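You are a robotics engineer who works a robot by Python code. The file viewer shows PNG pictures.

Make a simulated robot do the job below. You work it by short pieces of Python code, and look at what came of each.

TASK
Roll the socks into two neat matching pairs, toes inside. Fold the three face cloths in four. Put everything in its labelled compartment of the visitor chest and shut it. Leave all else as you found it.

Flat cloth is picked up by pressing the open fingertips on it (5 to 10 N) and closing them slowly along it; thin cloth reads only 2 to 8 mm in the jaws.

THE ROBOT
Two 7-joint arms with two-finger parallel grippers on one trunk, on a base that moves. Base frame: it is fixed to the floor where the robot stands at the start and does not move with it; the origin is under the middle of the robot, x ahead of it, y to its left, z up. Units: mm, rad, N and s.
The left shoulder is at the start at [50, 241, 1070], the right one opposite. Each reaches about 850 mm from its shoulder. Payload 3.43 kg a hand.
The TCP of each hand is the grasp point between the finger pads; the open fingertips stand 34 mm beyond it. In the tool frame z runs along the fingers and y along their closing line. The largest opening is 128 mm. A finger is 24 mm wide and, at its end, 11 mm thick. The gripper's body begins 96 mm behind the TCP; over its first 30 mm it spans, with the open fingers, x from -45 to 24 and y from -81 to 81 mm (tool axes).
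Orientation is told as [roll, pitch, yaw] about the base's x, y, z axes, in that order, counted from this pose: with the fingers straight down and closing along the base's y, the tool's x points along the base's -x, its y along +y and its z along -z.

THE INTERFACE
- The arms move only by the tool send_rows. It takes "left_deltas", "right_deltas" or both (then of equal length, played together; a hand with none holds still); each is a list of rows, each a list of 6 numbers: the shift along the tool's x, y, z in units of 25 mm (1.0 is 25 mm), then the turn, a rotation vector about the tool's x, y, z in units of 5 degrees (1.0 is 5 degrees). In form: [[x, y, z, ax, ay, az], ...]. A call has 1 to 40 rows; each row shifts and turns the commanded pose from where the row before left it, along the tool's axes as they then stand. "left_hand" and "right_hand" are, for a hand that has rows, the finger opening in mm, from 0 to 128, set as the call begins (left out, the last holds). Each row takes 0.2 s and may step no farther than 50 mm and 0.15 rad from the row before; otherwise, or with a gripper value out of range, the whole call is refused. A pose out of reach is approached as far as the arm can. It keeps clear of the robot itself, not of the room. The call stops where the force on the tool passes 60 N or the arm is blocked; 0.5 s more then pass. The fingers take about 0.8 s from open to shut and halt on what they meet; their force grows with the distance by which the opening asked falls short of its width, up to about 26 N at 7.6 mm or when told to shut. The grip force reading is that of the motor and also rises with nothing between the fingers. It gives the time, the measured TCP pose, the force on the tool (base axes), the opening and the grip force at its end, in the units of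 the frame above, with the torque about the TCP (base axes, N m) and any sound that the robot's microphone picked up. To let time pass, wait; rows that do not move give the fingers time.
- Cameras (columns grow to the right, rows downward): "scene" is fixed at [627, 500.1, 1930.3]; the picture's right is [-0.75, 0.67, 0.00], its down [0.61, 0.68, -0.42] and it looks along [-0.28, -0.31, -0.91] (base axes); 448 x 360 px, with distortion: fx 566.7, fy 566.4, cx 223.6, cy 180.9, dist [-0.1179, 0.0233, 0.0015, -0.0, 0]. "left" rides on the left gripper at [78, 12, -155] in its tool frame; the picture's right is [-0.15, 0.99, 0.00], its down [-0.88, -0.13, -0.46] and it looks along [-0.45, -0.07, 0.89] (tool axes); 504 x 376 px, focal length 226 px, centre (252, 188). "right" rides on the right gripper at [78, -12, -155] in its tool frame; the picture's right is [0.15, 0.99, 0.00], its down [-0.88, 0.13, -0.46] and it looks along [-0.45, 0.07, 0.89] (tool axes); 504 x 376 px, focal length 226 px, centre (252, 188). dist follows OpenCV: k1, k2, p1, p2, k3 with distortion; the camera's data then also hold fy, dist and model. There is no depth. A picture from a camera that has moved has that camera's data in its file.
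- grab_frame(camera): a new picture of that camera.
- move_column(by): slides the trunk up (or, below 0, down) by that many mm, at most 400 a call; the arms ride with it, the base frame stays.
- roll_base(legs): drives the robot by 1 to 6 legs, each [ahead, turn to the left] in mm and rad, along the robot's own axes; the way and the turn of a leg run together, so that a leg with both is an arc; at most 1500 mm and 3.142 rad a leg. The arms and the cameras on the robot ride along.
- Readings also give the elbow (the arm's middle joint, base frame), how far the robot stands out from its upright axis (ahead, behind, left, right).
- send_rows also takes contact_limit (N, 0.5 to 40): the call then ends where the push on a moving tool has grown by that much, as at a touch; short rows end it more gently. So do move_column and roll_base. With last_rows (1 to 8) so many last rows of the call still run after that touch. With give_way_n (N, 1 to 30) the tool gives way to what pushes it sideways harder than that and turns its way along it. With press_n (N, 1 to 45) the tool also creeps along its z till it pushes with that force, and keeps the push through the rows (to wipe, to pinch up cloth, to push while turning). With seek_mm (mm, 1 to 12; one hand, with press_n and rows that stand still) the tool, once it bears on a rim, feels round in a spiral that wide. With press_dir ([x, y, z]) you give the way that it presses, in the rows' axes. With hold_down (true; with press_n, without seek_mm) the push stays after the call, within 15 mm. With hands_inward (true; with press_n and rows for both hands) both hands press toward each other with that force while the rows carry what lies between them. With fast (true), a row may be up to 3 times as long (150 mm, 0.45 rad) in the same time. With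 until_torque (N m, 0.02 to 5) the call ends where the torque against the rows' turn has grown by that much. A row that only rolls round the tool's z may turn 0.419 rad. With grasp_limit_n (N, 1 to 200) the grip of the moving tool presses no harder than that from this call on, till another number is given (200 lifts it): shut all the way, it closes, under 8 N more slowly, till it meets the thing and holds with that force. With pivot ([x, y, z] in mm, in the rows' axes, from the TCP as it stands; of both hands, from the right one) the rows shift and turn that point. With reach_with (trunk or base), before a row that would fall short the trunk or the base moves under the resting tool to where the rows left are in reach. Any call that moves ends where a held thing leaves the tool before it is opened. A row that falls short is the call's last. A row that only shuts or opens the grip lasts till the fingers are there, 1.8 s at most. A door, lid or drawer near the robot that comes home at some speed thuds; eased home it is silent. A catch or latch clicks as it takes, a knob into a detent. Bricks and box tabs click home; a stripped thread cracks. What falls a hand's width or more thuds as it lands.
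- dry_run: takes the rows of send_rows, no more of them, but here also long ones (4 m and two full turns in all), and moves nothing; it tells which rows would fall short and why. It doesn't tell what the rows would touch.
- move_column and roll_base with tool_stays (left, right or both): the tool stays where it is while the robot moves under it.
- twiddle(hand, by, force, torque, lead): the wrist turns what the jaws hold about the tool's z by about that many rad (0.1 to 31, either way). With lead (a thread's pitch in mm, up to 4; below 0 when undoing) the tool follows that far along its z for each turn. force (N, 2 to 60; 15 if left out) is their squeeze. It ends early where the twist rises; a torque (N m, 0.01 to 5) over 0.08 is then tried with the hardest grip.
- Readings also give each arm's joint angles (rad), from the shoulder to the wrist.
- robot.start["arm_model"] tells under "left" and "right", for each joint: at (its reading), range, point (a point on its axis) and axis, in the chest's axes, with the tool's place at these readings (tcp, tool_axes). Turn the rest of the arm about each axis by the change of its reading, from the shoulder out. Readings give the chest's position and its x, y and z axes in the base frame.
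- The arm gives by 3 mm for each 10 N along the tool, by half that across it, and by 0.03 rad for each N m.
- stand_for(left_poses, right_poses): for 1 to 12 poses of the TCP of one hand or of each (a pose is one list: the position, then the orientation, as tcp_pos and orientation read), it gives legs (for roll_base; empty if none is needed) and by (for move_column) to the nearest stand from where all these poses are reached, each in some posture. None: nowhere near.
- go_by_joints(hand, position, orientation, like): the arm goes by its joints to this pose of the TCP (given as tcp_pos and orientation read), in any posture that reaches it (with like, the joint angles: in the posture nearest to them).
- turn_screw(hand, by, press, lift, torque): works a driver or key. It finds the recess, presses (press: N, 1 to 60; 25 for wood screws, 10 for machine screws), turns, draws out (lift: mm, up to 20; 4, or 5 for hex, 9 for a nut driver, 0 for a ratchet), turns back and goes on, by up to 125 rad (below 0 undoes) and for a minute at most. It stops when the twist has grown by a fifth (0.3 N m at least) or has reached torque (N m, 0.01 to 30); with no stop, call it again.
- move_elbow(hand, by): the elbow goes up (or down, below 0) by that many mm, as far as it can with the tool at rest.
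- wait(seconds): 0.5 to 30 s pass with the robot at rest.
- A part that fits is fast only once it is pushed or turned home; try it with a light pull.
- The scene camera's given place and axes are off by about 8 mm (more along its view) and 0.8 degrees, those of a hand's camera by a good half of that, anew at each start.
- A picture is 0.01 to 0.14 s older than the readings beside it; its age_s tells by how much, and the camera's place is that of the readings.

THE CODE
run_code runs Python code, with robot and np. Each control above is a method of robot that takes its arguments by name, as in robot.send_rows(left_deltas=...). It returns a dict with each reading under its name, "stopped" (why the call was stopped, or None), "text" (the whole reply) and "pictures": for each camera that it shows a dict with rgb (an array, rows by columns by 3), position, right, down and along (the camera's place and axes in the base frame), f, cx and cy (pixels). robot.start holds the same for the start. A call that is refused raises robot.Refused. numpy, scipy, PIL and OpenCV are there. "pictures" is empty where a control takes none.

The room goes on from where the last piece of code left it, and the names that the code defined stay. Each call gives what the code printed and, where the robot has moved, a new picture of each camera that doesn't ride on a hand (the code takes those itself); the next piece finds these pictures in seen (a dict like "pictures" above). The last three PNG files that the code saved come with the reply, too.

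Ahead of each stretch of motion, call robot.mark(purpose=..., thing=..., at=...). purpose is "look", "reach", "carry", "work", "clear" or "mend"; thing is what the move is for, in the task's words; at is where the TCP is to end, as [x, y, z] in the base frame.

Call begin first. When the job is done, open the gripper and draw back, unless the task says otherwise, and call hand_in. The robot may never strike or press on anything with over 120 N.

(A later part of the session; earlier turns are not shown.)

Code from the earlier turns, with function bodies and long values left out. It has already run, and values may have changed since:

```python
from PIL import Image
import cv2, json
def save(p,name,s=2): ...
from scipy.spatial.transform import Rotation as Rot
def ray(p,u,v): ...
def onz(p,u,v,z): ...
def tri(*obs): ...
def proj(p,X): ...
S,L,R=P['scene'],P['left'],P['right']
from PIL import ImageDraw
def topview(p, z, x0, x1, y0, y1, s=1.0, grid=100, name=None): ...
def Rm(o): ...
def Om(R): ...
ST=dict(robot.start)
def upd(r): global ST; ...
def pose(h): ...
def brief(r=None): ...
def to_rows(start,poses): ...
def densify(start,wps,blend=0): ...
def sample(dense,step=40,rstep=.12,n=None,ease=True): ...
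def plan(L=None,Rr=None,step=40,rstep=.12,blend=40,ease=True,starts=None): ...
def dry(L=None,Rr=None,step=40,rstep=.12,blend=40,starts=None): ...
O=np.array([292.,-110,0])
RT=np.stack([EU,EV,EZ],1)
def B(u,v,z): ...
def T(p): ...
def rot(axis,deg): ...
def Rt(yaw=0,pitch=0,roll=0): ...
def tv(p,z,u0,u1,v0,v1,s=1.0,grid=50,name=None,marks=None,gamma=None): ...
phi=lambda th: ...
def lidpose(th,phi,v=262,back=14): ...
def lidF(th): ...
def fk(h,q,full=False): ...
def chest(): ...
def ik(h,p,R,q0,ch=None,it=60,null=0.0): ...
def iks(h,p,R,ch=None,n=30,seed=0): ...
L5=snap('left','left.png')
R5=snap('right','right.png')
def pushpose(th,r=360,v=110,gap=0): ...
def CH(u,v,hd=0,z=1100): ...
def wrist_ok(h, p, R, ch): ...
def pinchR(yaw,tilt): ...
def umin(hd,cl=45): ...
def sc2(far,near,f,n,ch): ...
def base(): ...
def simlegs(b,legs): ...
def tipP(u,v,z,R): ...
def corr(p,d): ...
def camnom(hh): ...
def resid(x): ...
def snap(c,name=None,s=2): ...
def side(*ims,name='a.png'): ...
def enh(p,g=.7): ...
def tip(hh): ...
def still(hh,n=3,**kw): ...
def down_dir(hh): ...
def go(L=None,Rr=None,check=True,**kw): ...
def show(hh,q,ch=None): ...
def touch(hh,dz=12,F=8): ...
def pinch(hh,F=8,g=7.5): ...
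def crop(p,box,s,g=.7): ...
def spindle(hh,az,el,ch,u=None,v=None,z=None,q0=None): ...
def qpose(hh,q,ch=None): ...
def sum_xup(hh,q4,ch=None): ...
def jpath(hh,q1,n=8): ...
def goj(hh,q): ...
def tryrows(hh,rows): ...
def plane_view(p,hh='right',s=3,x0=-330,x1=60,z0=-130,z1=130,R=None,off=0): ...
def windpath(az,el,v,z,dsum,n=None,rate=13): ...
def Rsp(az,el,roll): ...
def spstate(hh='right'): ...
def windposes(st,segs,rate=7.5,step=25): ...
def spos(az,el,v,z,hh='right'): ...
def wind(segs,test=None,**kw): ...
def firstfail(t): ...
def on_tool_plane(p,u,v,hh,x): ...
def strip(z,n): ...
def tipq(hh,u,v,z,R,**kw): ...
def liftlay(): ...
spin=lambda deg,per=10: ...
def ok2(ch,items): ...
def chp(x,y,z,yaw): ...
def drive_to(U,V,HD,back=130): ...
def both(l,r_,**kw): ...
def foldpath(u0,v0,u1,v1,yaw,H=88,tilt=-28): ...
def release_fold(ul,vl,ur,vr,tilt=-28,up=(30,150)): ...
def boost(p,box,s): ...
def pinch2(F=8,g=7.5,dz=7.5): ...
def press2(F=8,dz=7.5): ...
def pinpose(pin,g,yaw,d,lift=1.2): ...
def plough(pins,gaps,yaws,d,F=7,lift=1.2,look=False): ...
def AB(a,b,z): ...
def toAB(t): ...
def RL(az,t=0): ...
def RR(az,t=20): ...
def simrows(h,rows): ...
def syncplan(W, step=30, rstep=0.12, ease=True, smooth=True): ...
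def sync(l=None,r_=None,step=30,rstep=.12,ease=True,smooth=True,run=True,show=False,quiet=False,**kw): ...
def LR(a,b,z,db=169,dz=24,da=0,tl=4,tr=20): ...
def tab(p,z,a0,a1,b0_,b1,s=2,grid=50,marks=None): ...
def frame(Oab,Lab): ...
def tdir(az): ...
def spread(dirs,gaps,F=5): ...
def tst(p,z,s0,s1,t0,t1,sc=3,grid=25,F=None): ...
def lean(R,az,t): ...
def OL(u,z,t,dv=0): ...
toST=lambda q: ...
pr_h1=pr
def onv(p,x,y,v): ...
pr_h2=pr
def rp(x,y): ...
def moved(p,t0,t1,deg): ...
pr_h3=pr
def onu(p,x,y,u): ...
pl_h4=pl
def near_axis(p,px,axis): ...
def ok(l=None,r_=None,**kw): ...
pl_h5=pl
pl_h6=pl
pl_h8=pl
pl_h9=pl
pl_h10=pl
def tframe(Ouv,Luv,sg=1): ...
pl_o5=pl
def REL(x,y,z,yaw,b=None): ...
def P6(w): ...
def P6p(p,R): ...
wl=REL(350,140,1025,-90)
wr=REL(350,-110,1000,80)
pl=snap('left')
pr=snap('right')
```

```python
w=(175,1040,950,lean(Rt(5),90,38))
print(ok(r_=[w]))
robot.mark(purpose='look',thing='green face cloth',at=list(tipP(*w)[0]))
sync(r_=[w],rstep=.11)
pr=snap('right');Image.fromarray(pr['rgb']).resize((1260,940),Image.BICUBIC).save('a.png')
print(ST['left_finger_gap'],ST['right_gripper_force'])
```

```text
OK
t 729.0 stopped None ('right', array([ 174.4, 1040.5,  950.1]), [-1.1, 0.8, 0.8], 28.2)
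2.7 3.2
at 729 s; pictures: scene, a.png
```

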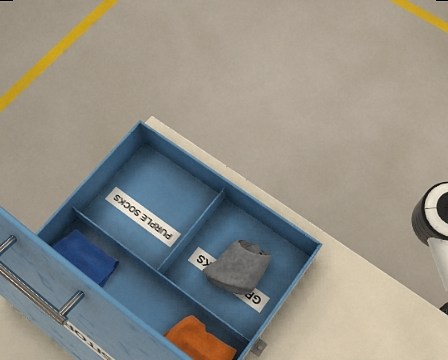

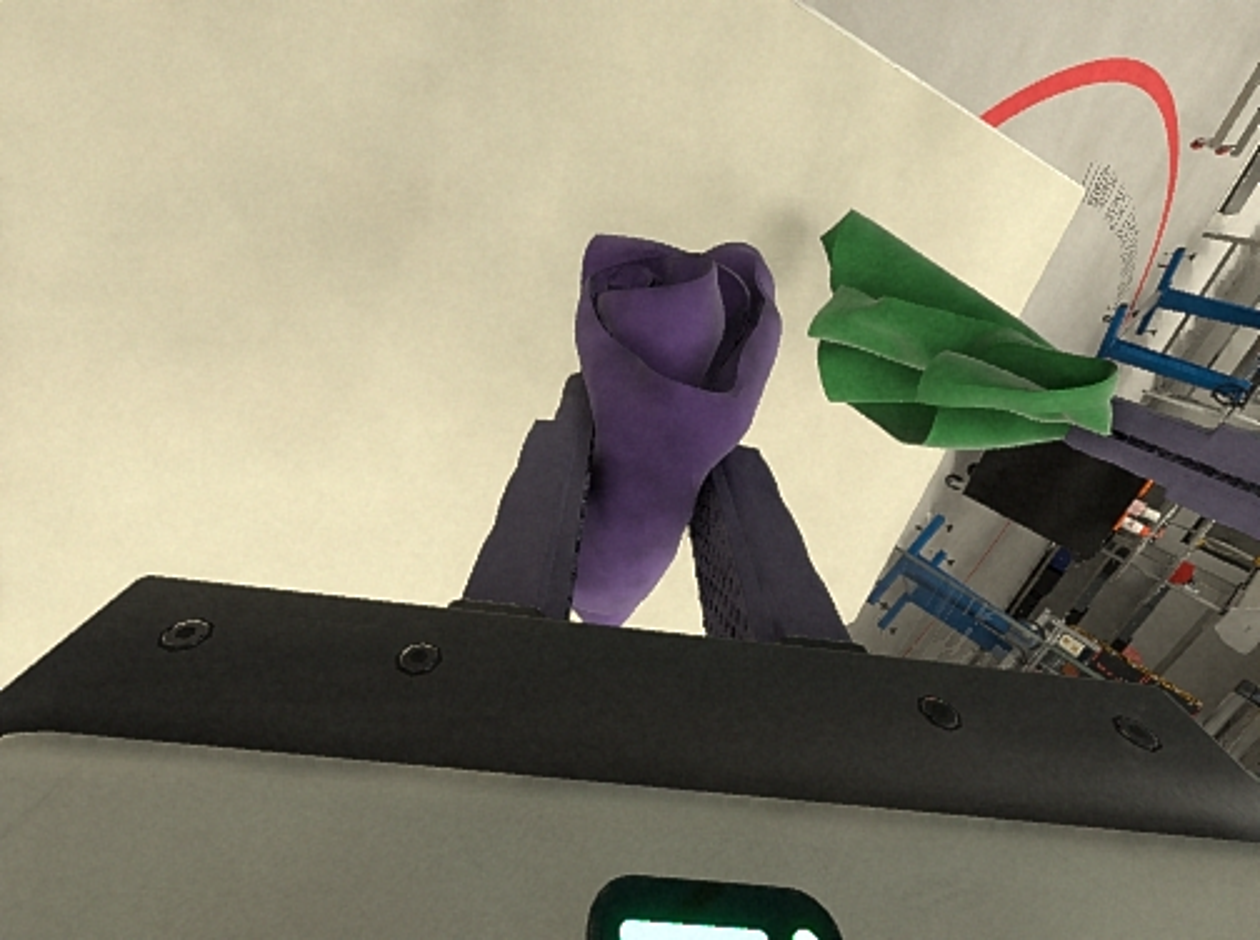

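```python
import linecache,re
ks=sorted([k for k in linecache.cache if re.fullmatch(r'code\d+',k)],key=lambda k:int(k[4:]))
print(len(ks),ks[0],ks[-1])
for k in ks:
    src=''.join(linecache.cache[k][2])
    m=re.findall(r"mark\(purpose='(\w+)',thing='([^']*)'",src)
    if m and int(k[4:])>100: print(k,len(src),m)
```

```text
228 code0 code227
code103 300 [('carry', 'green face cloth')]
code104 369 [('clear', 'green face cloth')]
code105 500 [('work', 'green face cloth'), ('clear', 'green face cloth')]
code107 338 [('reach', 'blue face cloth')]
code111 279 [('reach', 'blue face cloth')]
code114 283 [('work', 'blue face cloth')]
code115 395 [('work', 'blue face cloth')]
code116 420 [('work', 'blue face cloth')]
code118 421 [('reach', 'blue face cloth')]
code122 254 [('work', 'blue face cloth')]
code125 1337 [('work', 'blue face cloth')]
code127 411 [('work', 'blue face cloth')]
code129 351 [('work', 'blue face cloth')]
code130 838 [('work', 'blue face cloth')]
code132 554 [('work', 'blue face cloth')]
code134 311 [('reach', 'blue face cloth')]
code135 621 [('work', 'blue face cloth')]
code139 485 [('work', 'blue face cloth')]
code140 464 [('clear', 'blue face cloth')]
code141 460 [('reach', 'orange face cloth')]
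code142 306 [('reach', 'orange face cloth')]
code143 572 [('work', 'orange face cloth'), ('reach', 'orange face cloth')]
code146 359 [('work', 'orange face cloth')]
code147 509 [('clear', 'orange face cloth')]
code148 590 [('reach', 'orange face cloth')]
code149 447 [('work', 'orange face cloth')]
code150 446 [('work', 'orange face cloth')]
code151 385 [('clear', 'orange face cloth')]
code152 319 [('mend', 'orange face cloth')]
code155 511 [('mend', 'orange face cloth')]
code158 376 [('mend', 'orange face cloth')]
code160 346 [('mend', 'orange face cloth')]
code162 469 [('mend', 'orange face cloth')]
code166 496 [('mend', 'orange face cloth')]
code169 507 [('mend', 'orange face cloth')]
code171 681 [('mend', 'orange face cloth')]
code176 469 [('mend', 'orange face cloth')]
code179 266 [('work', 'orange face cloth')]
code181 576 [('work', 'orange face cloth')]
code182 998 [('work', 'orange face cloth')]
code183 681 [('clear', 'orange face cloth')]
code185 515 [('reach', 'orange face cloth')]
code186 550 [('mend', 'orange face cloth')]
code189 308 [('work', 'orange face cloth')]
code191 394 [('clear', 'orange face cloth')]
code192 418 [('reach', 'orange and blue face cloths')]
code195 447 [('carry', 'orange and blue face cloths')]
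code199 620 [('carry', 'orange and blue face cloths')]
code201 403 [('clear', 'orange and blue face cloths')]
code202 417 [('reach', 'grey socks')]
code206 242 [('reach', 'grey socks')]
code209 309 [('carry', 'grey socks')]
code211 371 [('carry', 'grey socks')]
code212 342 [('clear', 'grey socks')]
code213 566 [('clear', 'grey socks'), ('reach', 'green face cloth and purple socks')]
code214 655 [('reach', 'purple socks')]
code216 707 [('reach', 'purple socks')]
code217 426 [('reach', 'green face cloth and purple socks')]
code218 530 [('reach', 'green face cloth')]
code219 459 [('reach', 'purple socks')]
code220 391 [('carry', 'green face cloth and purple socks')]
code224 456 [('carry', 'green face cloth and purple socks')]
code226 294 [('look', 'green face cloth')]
at 729 s; pictures: none, as the robot has not moved
```

```python
def im(p,box=(130,0,380,260),s=1.7,r=180): return crop(p,box,s).rotate(r)
side(im(pr_h1),im(pr_h2),im(pr_h3),name='a.png')
side(im(pl_h4),im(pl_h5),im(pl_h6),name='b.png')
side(im(pl_h8),im(pl_h9,r=0),im(pl_h10,r=0),im(pl_o5,r=0),name='c.png')
```

```text
at 729 s; pictures: a.png, b.png, c.png
```

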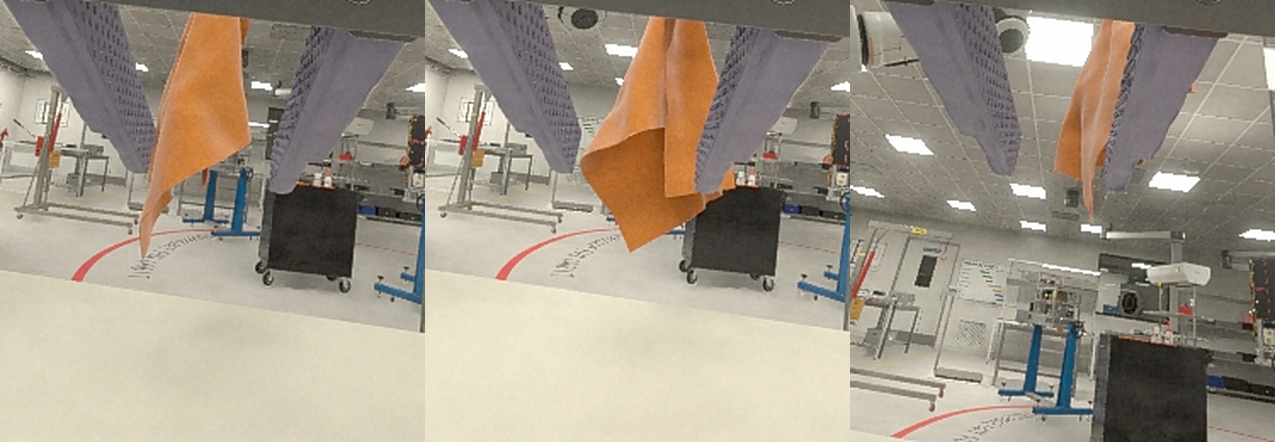

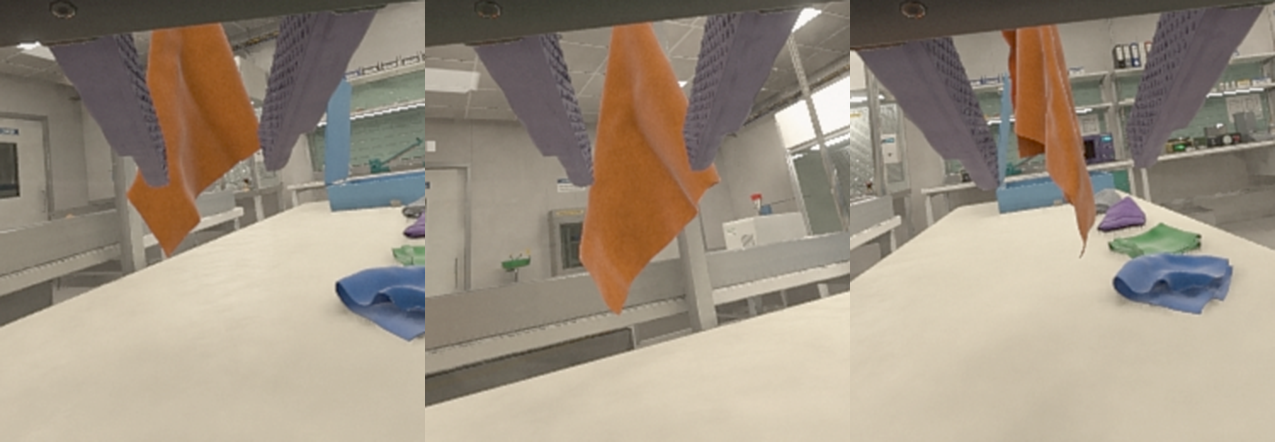

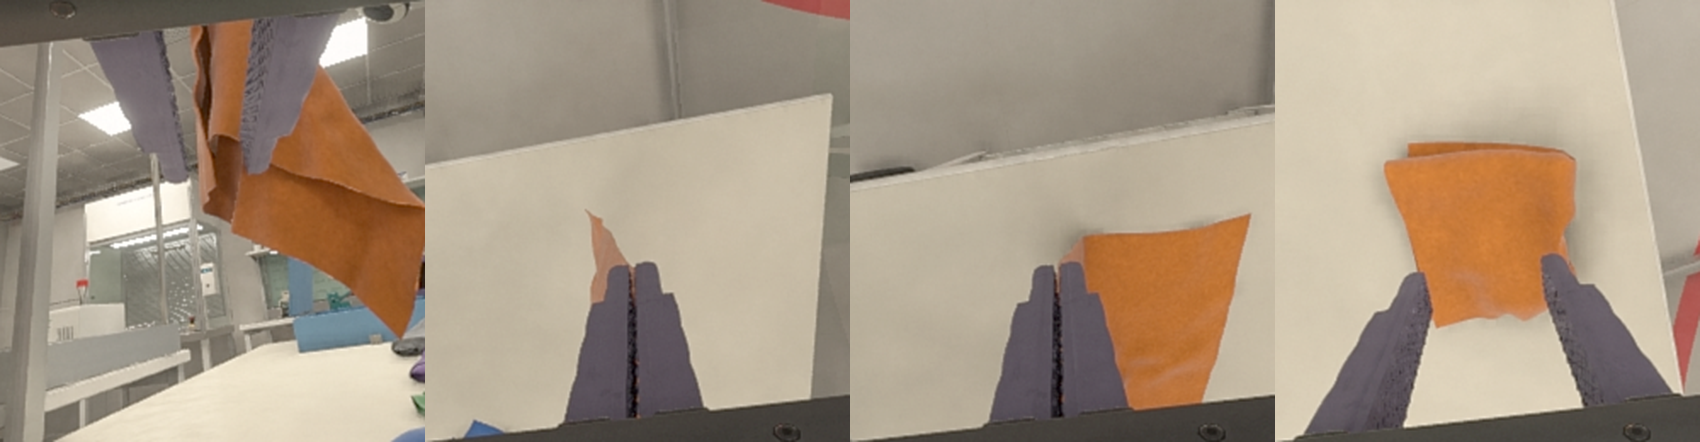

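```python
def vview(p,o,az,s0,s1,z0,z1,sc=3,grid=25,gam=.8):
    "view on the vertical plane through o (u,v) with horizontal axis az (to the right)"
    H=int((z1-z0)*sc);W=int((s1-s0)*sc);e=np.array([np.cos(np.radians(az)),np.sin(np.radians(az))])
    Z_,S_=np.meshgrid(z1-(np.arange(H)+.5)/sc,s0+(np.arange(W)+.5)/sc,indexing='ij')
    X=O+np.c_[np.array(o[:2])+np.outer(S_.ravel(),e),Z_.ravel()]@RT.T
    uv,zz=proj(p,X);uv[zz<1]=-10
    im_=cv2.remap(enh(p,gam)['rgb'],uv[:,0].reshape(H,W).astype('f'),uv[:,1].reshape(H,W).astype('f'),cv2.INTER_CUBIC)
    ov=Image.fromarray(im_.copy());d=ImageDraw.Draw(ov)
    xs=range(int(np.ceil(z0/grid))*grid,int(z1),grid);ys=range(int(np.ceil(s0/grid))*grid,int(s1),grid)
    for x in xs: d.line([(0,(z1-x)*sc),(W,(z1-x)*sc)],fill=(0,255,255))
    for y in ys: d.line([((y-s0)*sc,0),((y-s0)*sc,H)],fill=(0,255,255))
    I=Image.blend(Image.fromarray(im_),ov,.2);d=ImageDraw.Draw(I)
    for x in xs: d.text((2,(z1-x)*sc),str(x),fill=(255,0,0))
    for y in ys: d.text(((y-s0)*sc+2,2),str(y),fill=(255,0,0))
    return I
pr=snap('right');pl=snap('left');pr_k1=pr;pl_k1=pl;tk1=tip('left').copy()
print(T(pr['position']),T(pl['position']),tk1)
side(vview(pr,tk1,0,-130,100,790,1090,3),crop(pr,(310,70,460,190),6,.8).rotate(90,expand=True))
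```

```text
[ 103.16  909.04 1085.05] [ 163.22 1339.74 1217.63] [ 155.04 1262.82 1025.2 ]
at 729 s; pictures: a.png
```

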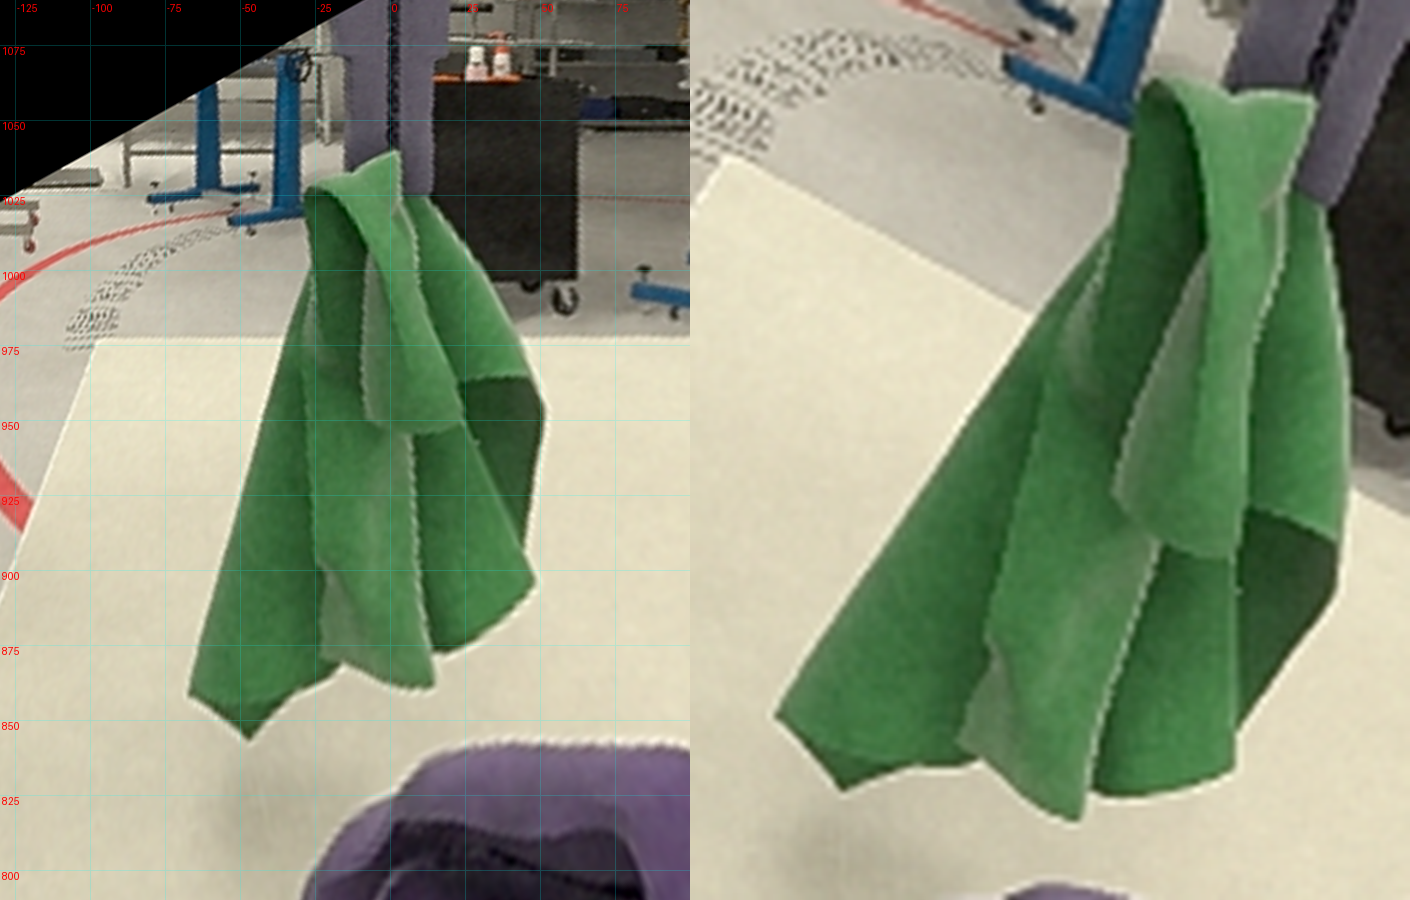

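```python
Rp2=Rt(10)
robot.mark(purpose='mend',thing='purple socks (set aside to refold the green face cloth)',at=list(tipP(160,790,805,Rp2)[0]))
sync(r_=[(168,900,905,lean(Rt(8),90,16)),(161,785,850,Rp2),(160,782,822,Rp2)],step=25,rstep=.1)
sync(r_=[(160,790,805,Rp2)],step=6,contact_limit=7)
still('right',1,right_hand=60);still('right',2,right_hand=124)
p0=snap('right')
sync(r_=[(160,790,845,Rp2),(162,795,900,Rp2)],step=24)
pr=snap('right')
side(Image.fromarray(p0['rgb']).resize((756,564)),Image.fromarray(pr['rgb']).resize((756,564)));print(ST['left_finger_gap'])
```

```text
t 732.4 stopped None ('right', array([160.6, 782.1, 821.1]), [0.1, 0.9, 2.4], 27.9)
t 733.9 stopped None ('right', array([160.2, 790.4, 806.6]), [0.5, 0.4, 4.4], 27.9)
t 737.7 stopped None ('right', array([161.7, 795.7, 900.6]), [-0.6, -0.1, 0.9], 123.9)
2.7
at 738 s; pictures: scene, a.png
```

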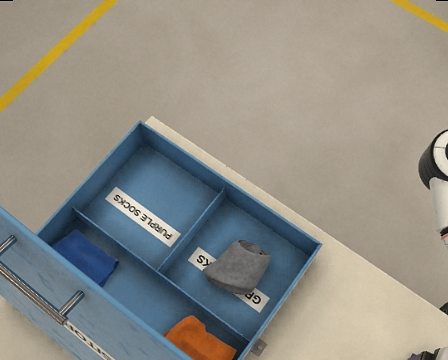

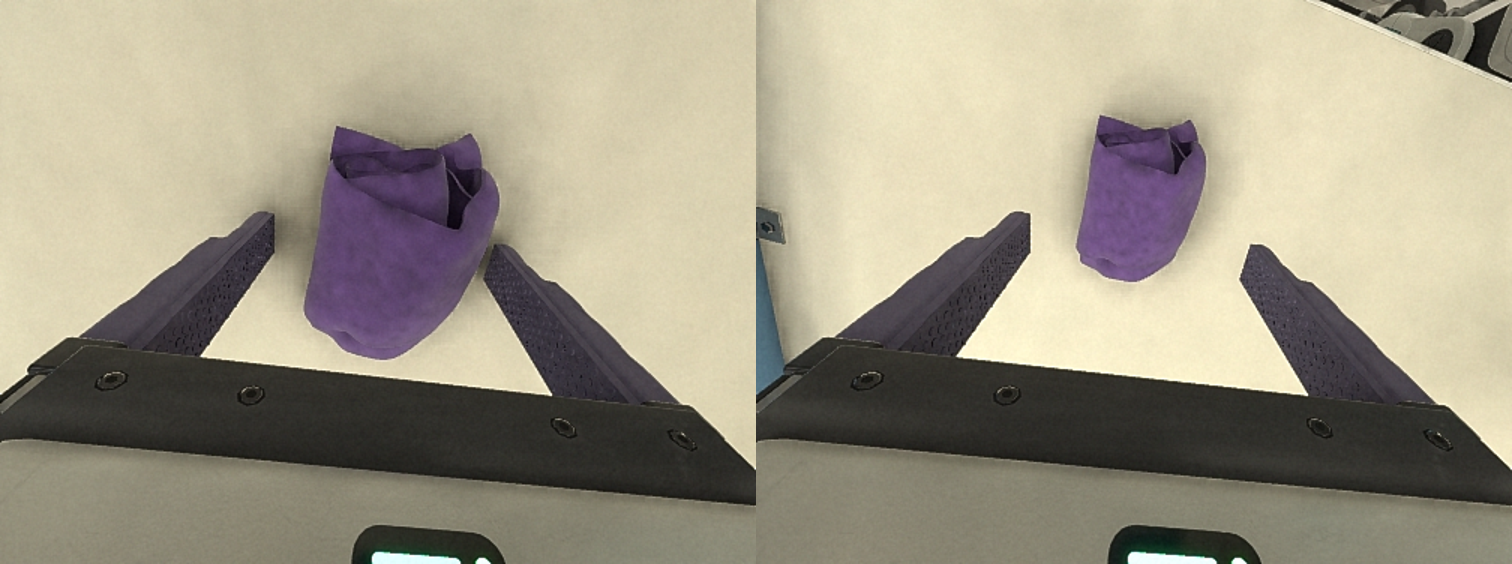

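```python
RLh=lean(Rt(-90),0,10)
Lw=[(185,1263,1080,lean(Rt(-90),0,5)),(220,1265,1135,RLh)]
for t in (90,80,70):
  Rw=[(180,920,945,pinchR(45,30)),(215,1110,985,pinchR(88,t))]
  print(t,ok(Lw,Rw,rstep=.13), ok(Lw+Lw[-1:],Rw+[(225,1250,985,pinchR(88,t))],rstep=.13))
```

```text
90 OK OK
80 OK OK
70 OK OK
at 738 s; pictures: scene
```

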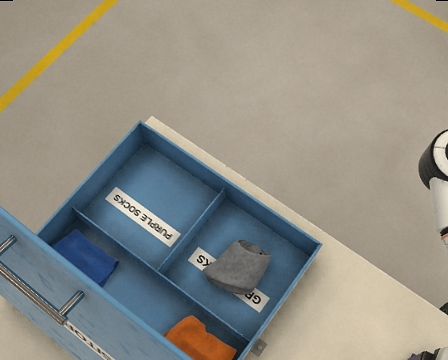

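```python
Rh=pinchR(88,82)
Lw=[(185,1263,1080,Rt(-90)),(220,1265,1135,Rt(-90))];Rw=[(185,920,950,pinchR(45,30)),(235,1130,985,Rh)]
robot.mark(purpose='mend',thing='green face cloth',at=list(tipP(228,1240,990,Rh)[0]))
sync(Lw,Rw,rstep=.12,right_hand=60)
import time;time.sleep(2)
pr=snap('right');pl=snap('left');pr_k2=pr;pl_k2=pl;tk2=tip('left').copy()
print(T(pr['position']))
side(vview(pr,tk2,0,-130,100,880,1180,3),crop(pl,(190,60,330,220),5.5,.8))
```

```text
t 742.0 stopped None ('left', array([ 219.7, 1264.3, 1134.7]), [-0.6, 0.8, 0.6], 2.7) ('right', array([ 235.7, 1130.1,  984.8]), [-1.3, -0.5, 0.0], 60.3)
[241.65 933.82 937.74]
at 743 s; pictures: scene, a.png
```

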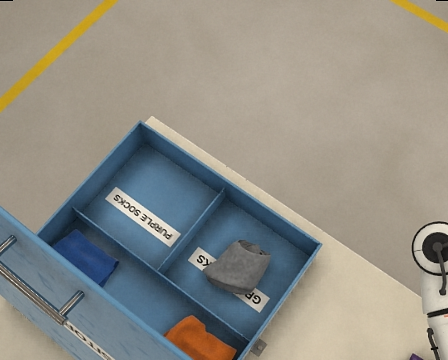

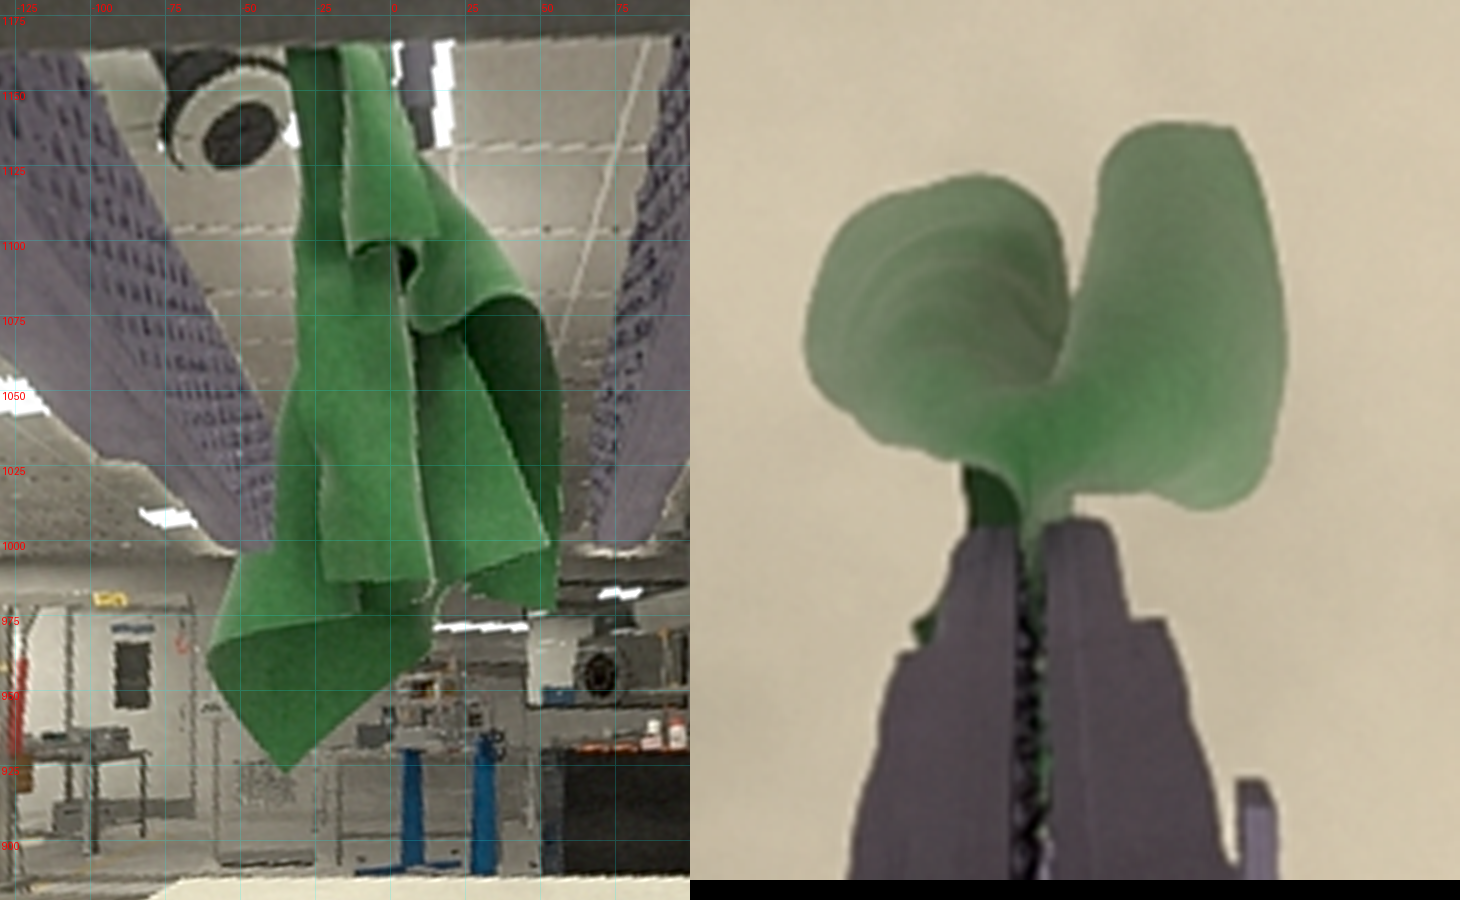

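```python
def trirel(*obs):
    A=np.zeros((3,3));b=np.zeros(3);L_=[]
    for p,t,(s_,z) in obs:
        o=T(p['position'])-t;d=np.array([s_,0,z-t[2]])-o;d/=np.linalg.norm(d);M=np.eye(3)-np.outer(d,d);A+=M;b+=M@o;L_.append((M,o))
    x=np.linalg.solve(A,b);return x,[round(float(np.linalg.norm(M@(x-o))),1) for M,o in L_]
for nm,a_,b_ in [('front R',(13,861),(14,984)),('front L',(-23,870),(-22,987)),('front L2',(-18,868),(-22,987)),('front R-L',(13,861),(-22,987)),('short L',(-8,950),(-13,1096)),('short R',(23,950),(15,1102)),('short c',(10,947),(-13,1096)),('low',(-48,843),(-35,923)),('right',(48,897),(52,998)),('left',(-67,858),(-61,962)),('kink',(-23,900),(-24,1035))]:
    x,e=trirel((pr_k1,tk1,a_),(pr_k2,tk2,b_));print(nm,x.round(),e,np.linalg.norm(x).round())
side(vview(pr_k1,tk1,0,-80,70,830,1050,4.4,gam=.9),vview(pr_k2,tk2,0,-80,70,915,1135,4.4,gam=.9))
```

```text
front R [  12.  -16. -154.] [2.2, 2.2] 155.0
front L [ -22.   -9. -149.] [1.5, 1.5] 151.0
front L2 [ -20.  -13. -149.] [0.5, 0.5] 151.0
front R-L [  -5.  -34. -148.] [13.1, 13.1] 152.0
short L [-11. -41. -59.] [2.3, 2.3] 73.0
short R [ 14. -47. -57.] [1.6, 1.6] 75.0
short c [ -3. -49. -61.] [4.9, 4.9] 78.0
low [ -45.   48. -214.] [2.2, 2.2] 224.0
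right [  52.   12. -135.] [0.8, 0.8] 145.0
left [ -65.   10. -173.] [2.1, 2.1] 185.0
kink [ -23.  -29. -109.] [2.8, 2.8] 115.0
at 743 s; pictures: a.png
```

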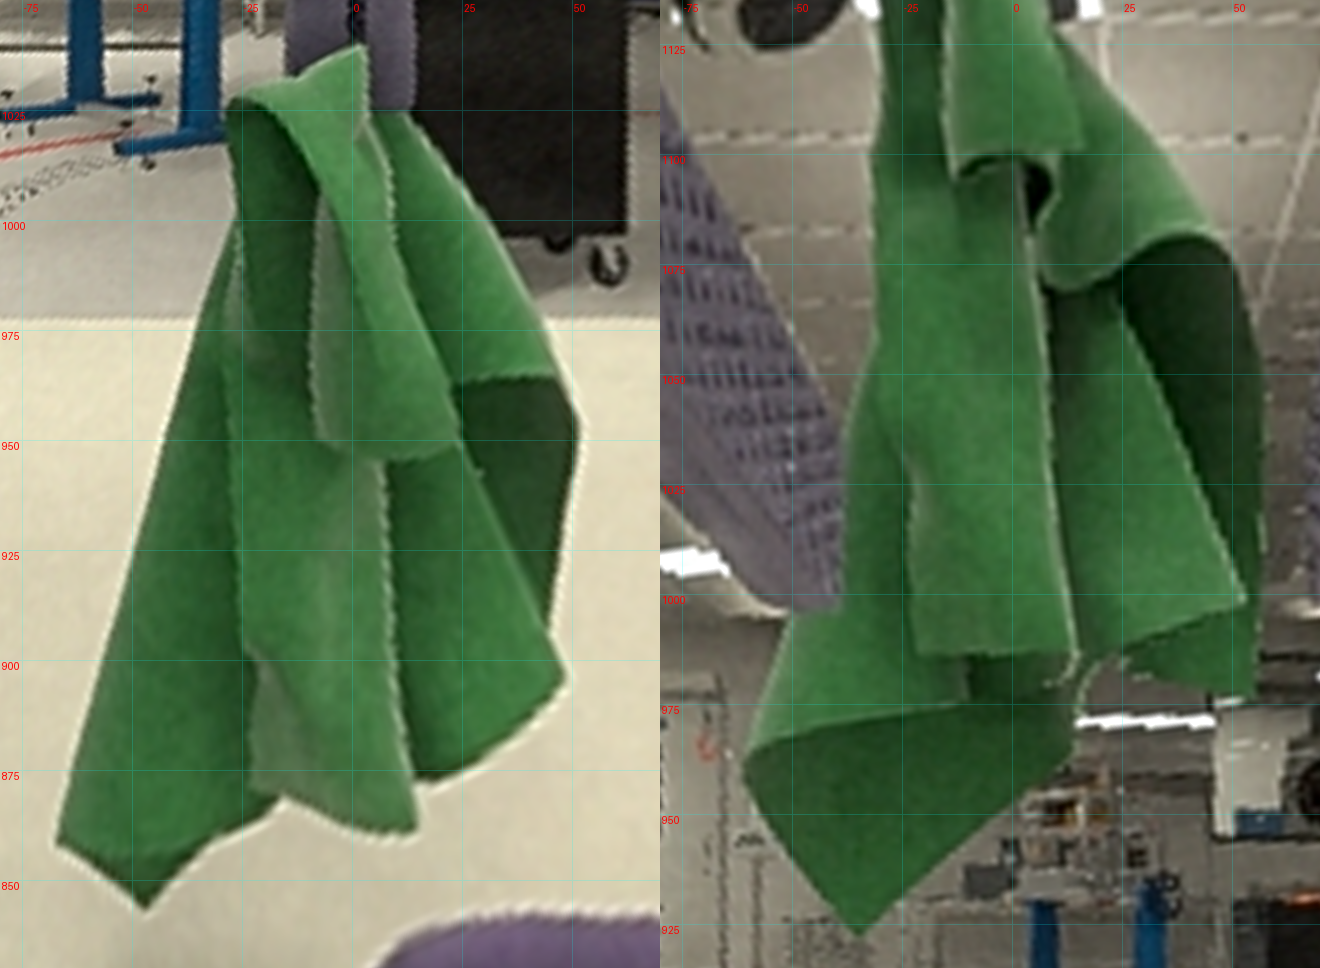

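```python
Rh=pinchR(90,85)
Lw=[(220,1265,1135,Rt(-15))];Rw=[(228,1165,1003,Rh)]
sync(Lw,Rw,rstep=.09,right_hand=34)
time.sleep(2.5)
pr=snap('right');pl=snap('left');pr_k3=pr;pl_k3=pl;tk3=tip('left').copy()
print(T(pr['position']))
side(vview(pr,tk3-[0,20,0],0,-80,70,915,1135,4.4,gam=.9),crop(pl,(130,60,330,220),4,.8))
```

```text
t 746.5 stopped None ('left', array([ 220.5, 1264.7, 1134.3]), [-0.7, -0.8, 1.5], 2.7) ('right', array([ 228.5, 1164.1, 1002.5]), [-1.1, -0.5, -0.1], 34.2)
[241.58 970.59 947.13]
at 747 s; pictures: scene, a.png
```

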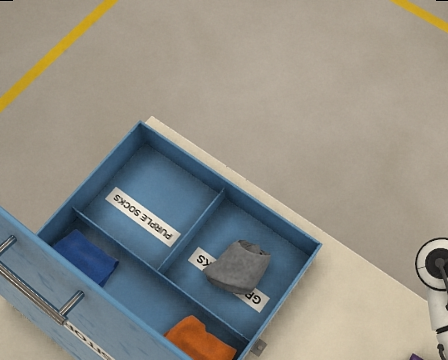

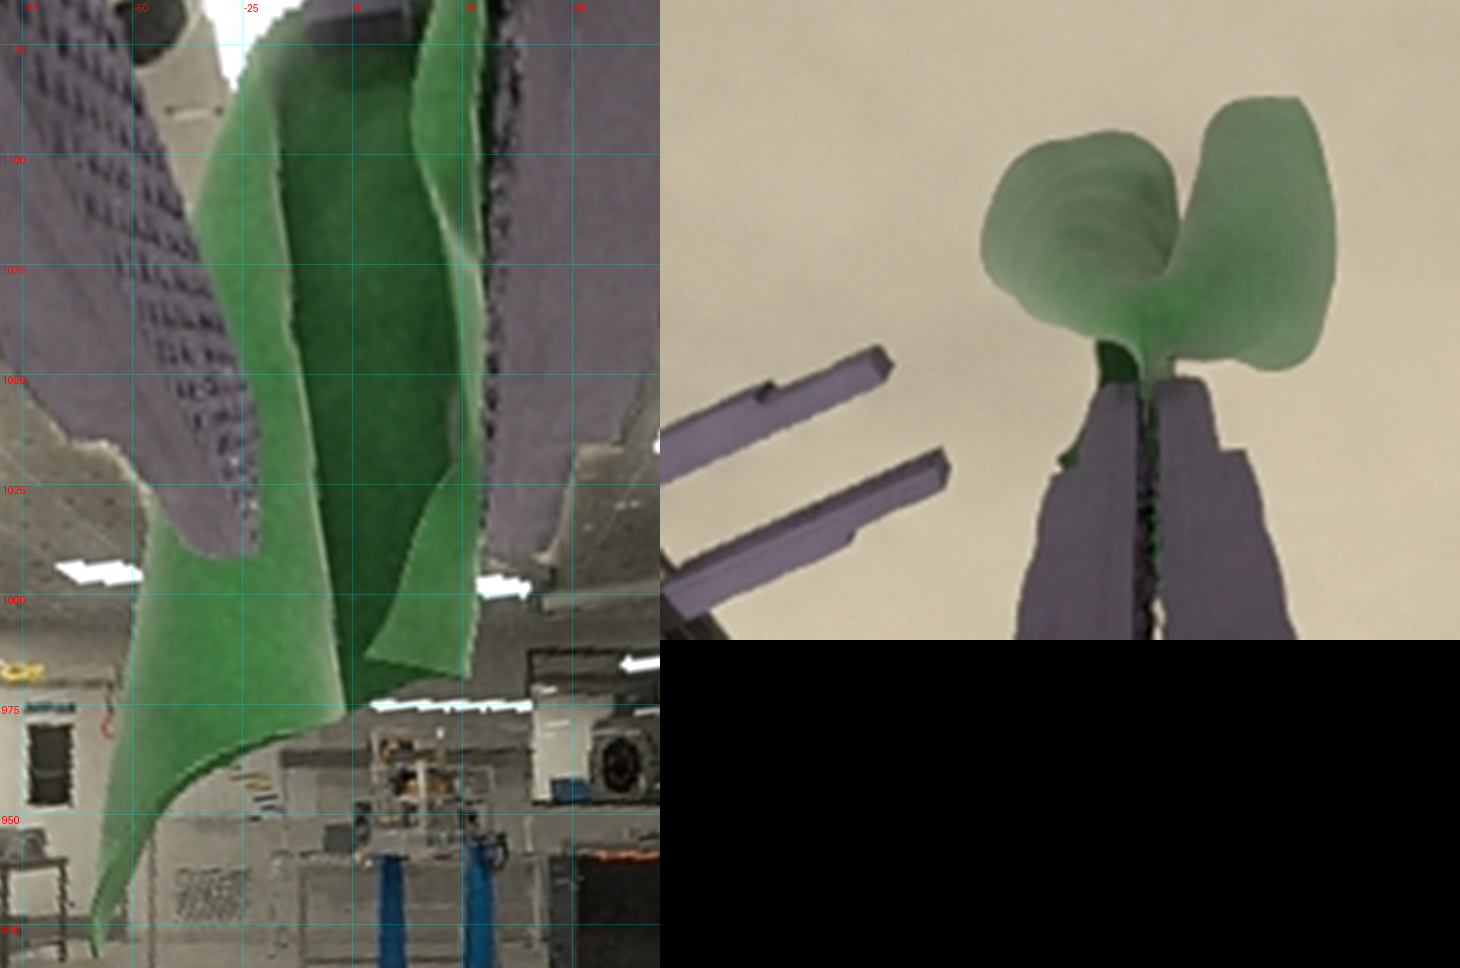

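```python
def tri2(*obs):
    A=np.zeros((3,3));b=np.zeros(3);L_=[]
    for p,t,dv,deg,(s_,z) in obs:
        o=T(p['position'])-t;d=np.array([s_,dv,z-t[2]])-o;d/=np.linalg.norm(d)
        Q=Rot.from_euler('z',deg,degrees=True).as_matrix();o=Q@o;d=Q@d
        M=np.eye(3)-np.outer(d,d);A+=M;b+=M@o;L_.append((M,o))
    x=np.linalg.solve(A,b);return x,[round(float(np.linalg.norm(M@(x-o))),1) for M,o in L_]
for nm,a_,b_ in [('Bc',(-22,987),(3,986)),('ridge',(14,984),(26,981)),('kink',(-24,1035),(23,1030)),('bend',(-10,976),(-2,973)),('left',(-61,962),(-2,973)),('left2',(-61,962),(-35,964)),('C',(-35,923),(-58,918))]:
    x,e=tri2((pr_k2,tk2,0,75,a_),(pr_k3,tk3,-20,0,b_));print(nm,x.round(),e,(x+tk3).round())
side(tv(pl,1000,100,300,1140,1340,4,25),tv(pl,965,100,300,1140,1340,4,25))
```

```text
Bc [   3.  -22. -149.] [0.2, 0.2] [ 224. 1242.  985.]
ridge [  26.    8. -152.] [2.0, 2.0] [ 247. 1273.  982.]
kink [  23.  -27. -107.] [0.9, 0.9] [ 243. 1238. 1027.]
bend [  -3.  -10. -159.] [0.8, 0.8] [ 218. 1255.  975.]
left [   1.  -60. -169.] [4.4, 4.4] [ 222. 1205.  965.]
left2 [ -27.  -59. -172.] [0.4, 0.4] [ 193. 1206.  962.]
C [ -55.  -30. -215.] [0.8, 0.8] [ 165. 1235.  920.]
at 747 s; pictures: a.png
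```

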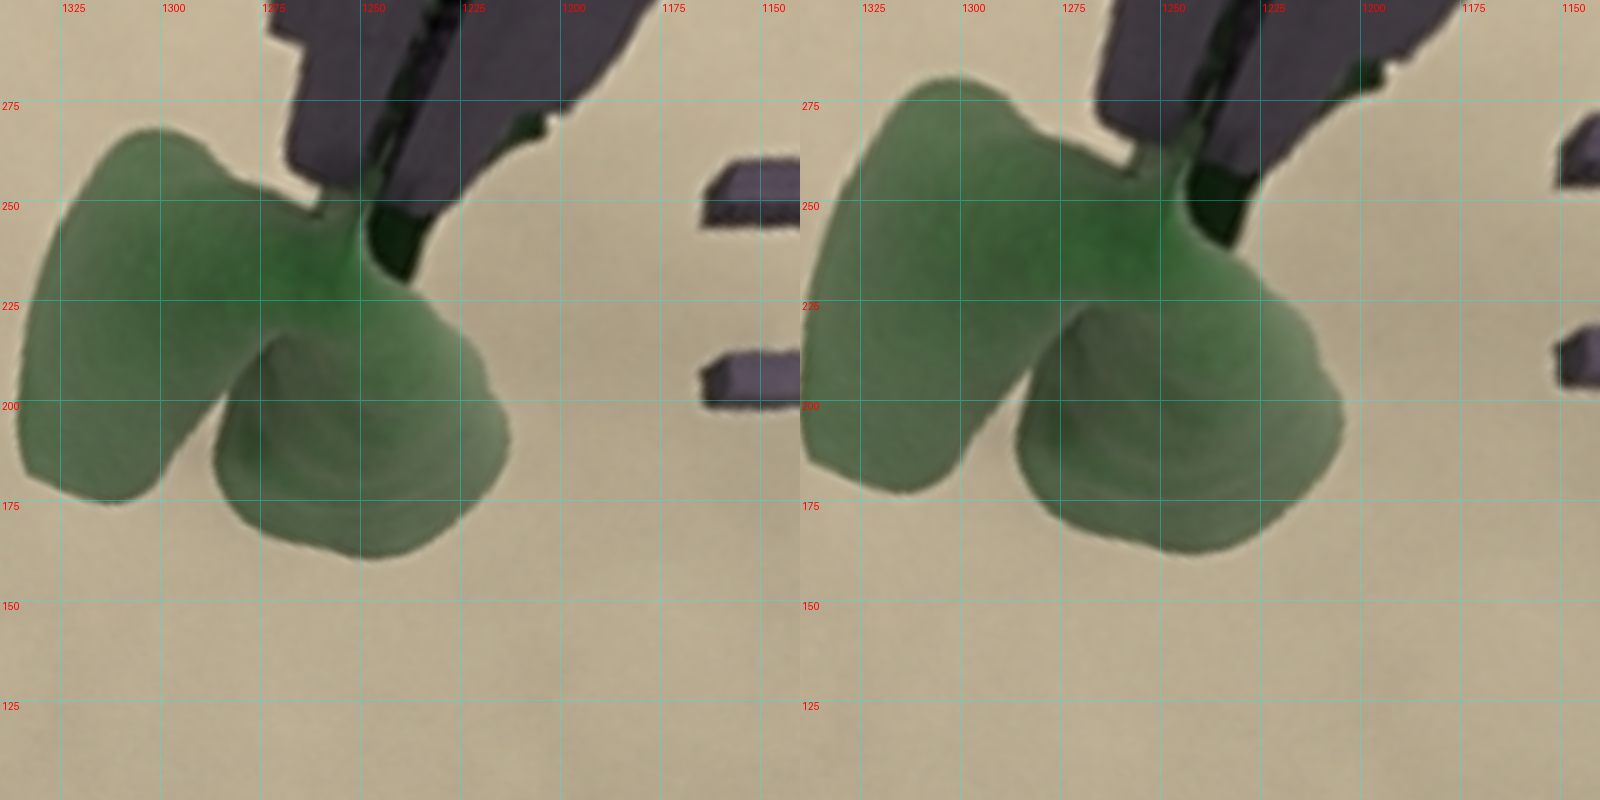

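```python
sync(r_=[(239.5,1205,1009,Rh),(239.5,1264,1009,Rh)],step=16,right_hand=30)
pr=snap('right');I1=vview(pr,tk3-[0,10,0],0,-60,70,935,1115,5,gam=.9)
still('right',2,right_hand=0);print(ST['right_finger_gap'],ST['right_gripper_force'])
pr=snap('right');pl=snap('left')
side(I1,vview(pr,tk3-[0,10,0],0,-60,70,935,1115,5,gam=.9))
crop(pl,(130,60,330,240),4,.8).save('b.png')
```

```text
t 749.3 stopped None ('right', array([ 238.3, 1264.7, 1009.7]), [-1.6, 0.0, -0.6], 30.3)
1.8 26.1
at 750 s; pictures: scene, a.png, b.png
```

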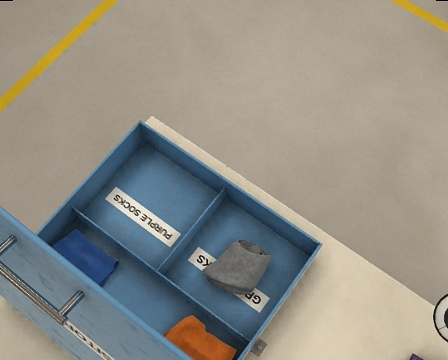

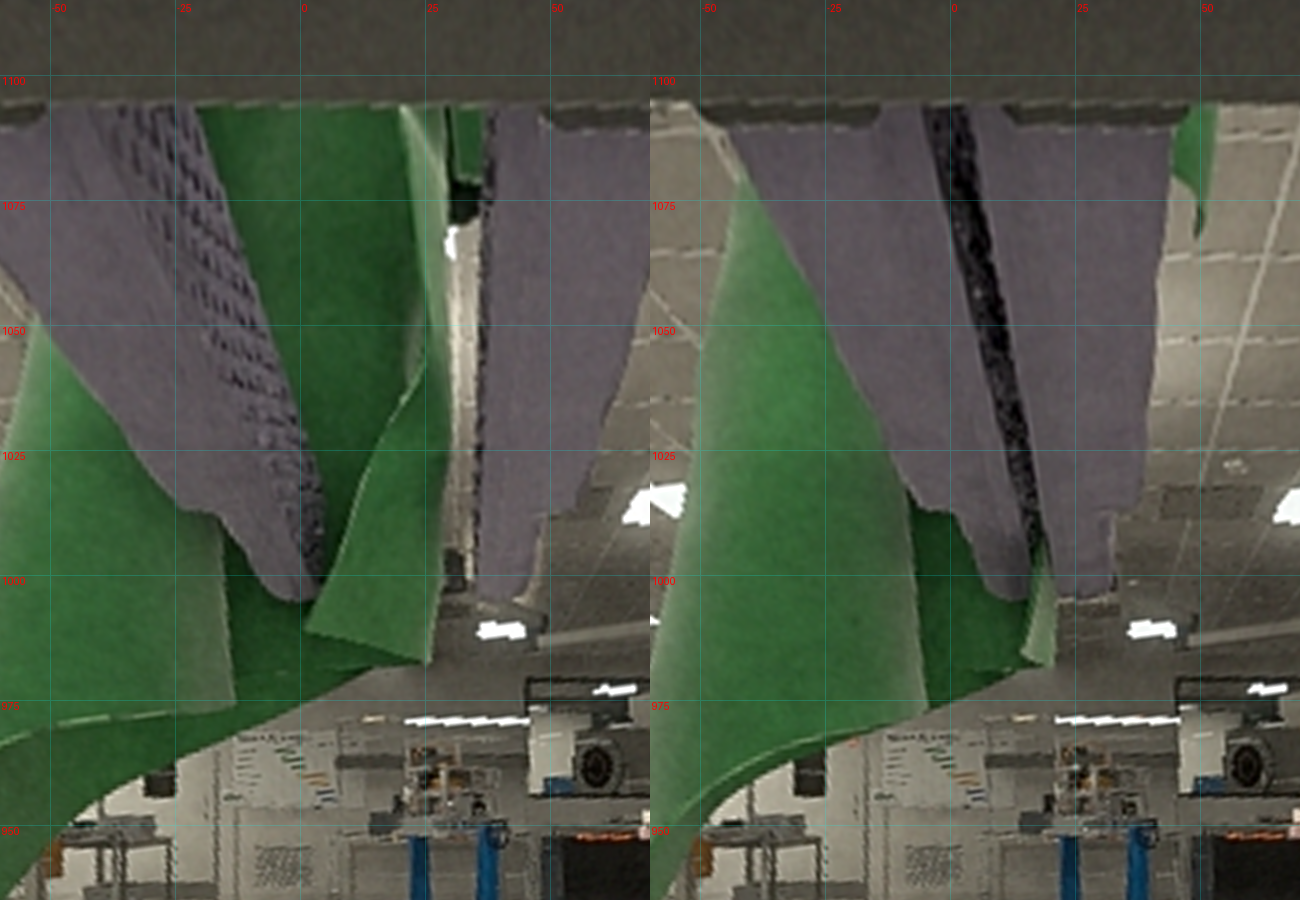

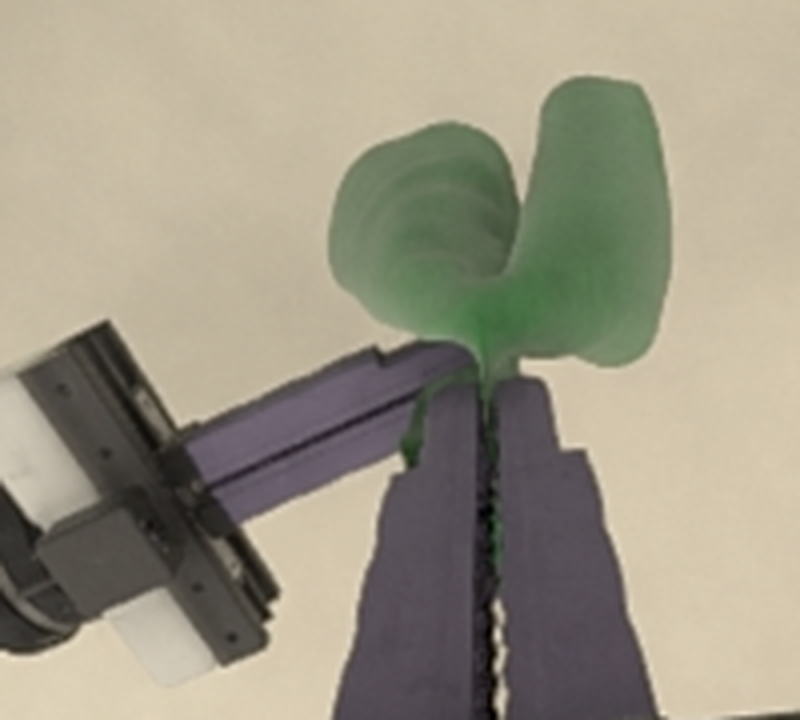

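```python
tl,tr=tip('left'),tip('right');print(tl,tr,np.linalg.norm(tl-tr))
def arc(c,ang,r=124,du=0): return (c[0]+du,c[1]-r*np.sin(np.radians(ang)),c[2]-r*np.cos(np.radians(ang)))
RL1=lean(Rt(0),-90,14)
cs=[(205,1255,1110),(185,1245,1075),(170,1238,1040)]
Lw=[(*cs[0],lean(Rt(-10),-90,5)),(*cs[1],lean(Rt(-4),-90,10)),(*cs[2],RL1)]
Rw=[(*arc(cs[0],32,122,15),pinchR(90,66)),(*arc(cs[1],64,124,14),pinchR(90,45)),(*arc(cs[2],94,126,14),pinchR(90,24))]
sync(Lw,Rw,step=18,rstep=.08,run=False,show=True)
```

```text
[ 220.43 1264.81 1135.1 ] [ 238.4  1264.55 1009.79] 126.59634965345168
[[ 219. 1264. 1133.  237. 1256. 1009.  125.]
 [ 216. 1262. 1128.  233. 1239. 1008.  124.]
 [ 213. 1260. 1123.  229. 1223. 1007.  123.]
 [ 209. 1258. 1117.  225. 1208. 1007.  122.]
 [ 206. 1256. 1111.  221. 1194. 1007.  123.]
 [ 202. 1253. 1105.  217. 1181. 1007.  123.]
 [ 198. 1251. 1099.  213. 1168. 1009.  124.]
 [ 194. 1249. 1092.  208. 1155. 1012.  124.]
 [ 190. 1247. 1085.  204. 1145. 1015.  125.]
 [ 186. 1246. 1078.  200. 1136. 1019.  125.]
 [ 183. 1244. 1071.  197. 1130. 1023.  125.]
 [ 180. 1242. 1064.  194. 1124. 1028.  125.]
 [ 177. 1241. 1057.  191. 1119. 1033.  125.]
 [ 174. 1240. 1050.  188. 1115. 1039.  126.]
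 [ 171. 1239. 1043.  185. 1113. 1045.  126.]
 [ 170. 1238. 1040.  184. 1112. 1049.  127.]]
every row is in reach
at 753 s; pictures: scene
```

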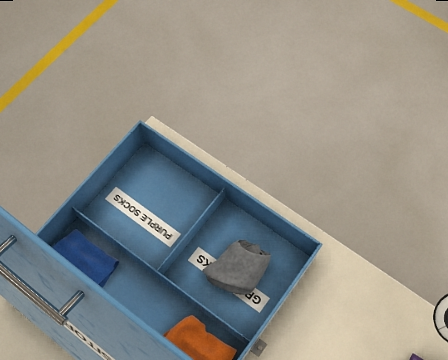

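```python
robot.mark(purpose='mend',thing='green face cloth',at=list(tipP(*Rw[-1])[0]))
sync(Lw,Rw,step=18,rstep=.08)
time.sleep(1.5)
pr=snap('right');pl=snap('left');pr_k4=pr;pl_k4=pl
side(crop(pl,(80,0,430,260),2.2,.85),crop(pr,(80,0,430,260),2.2,.85))
```

```text
t 756.3 stopped None ('left', array([ 170. , 1237.5, 1039.9]), [2.0, -2.6, 4.0], 3.0) ('right', array([ 184.5, 1112.3, 1048.2]), [-1.1, 4.2, -1.3], 1.8)
at 758 s; pictures: scene, a.png
```

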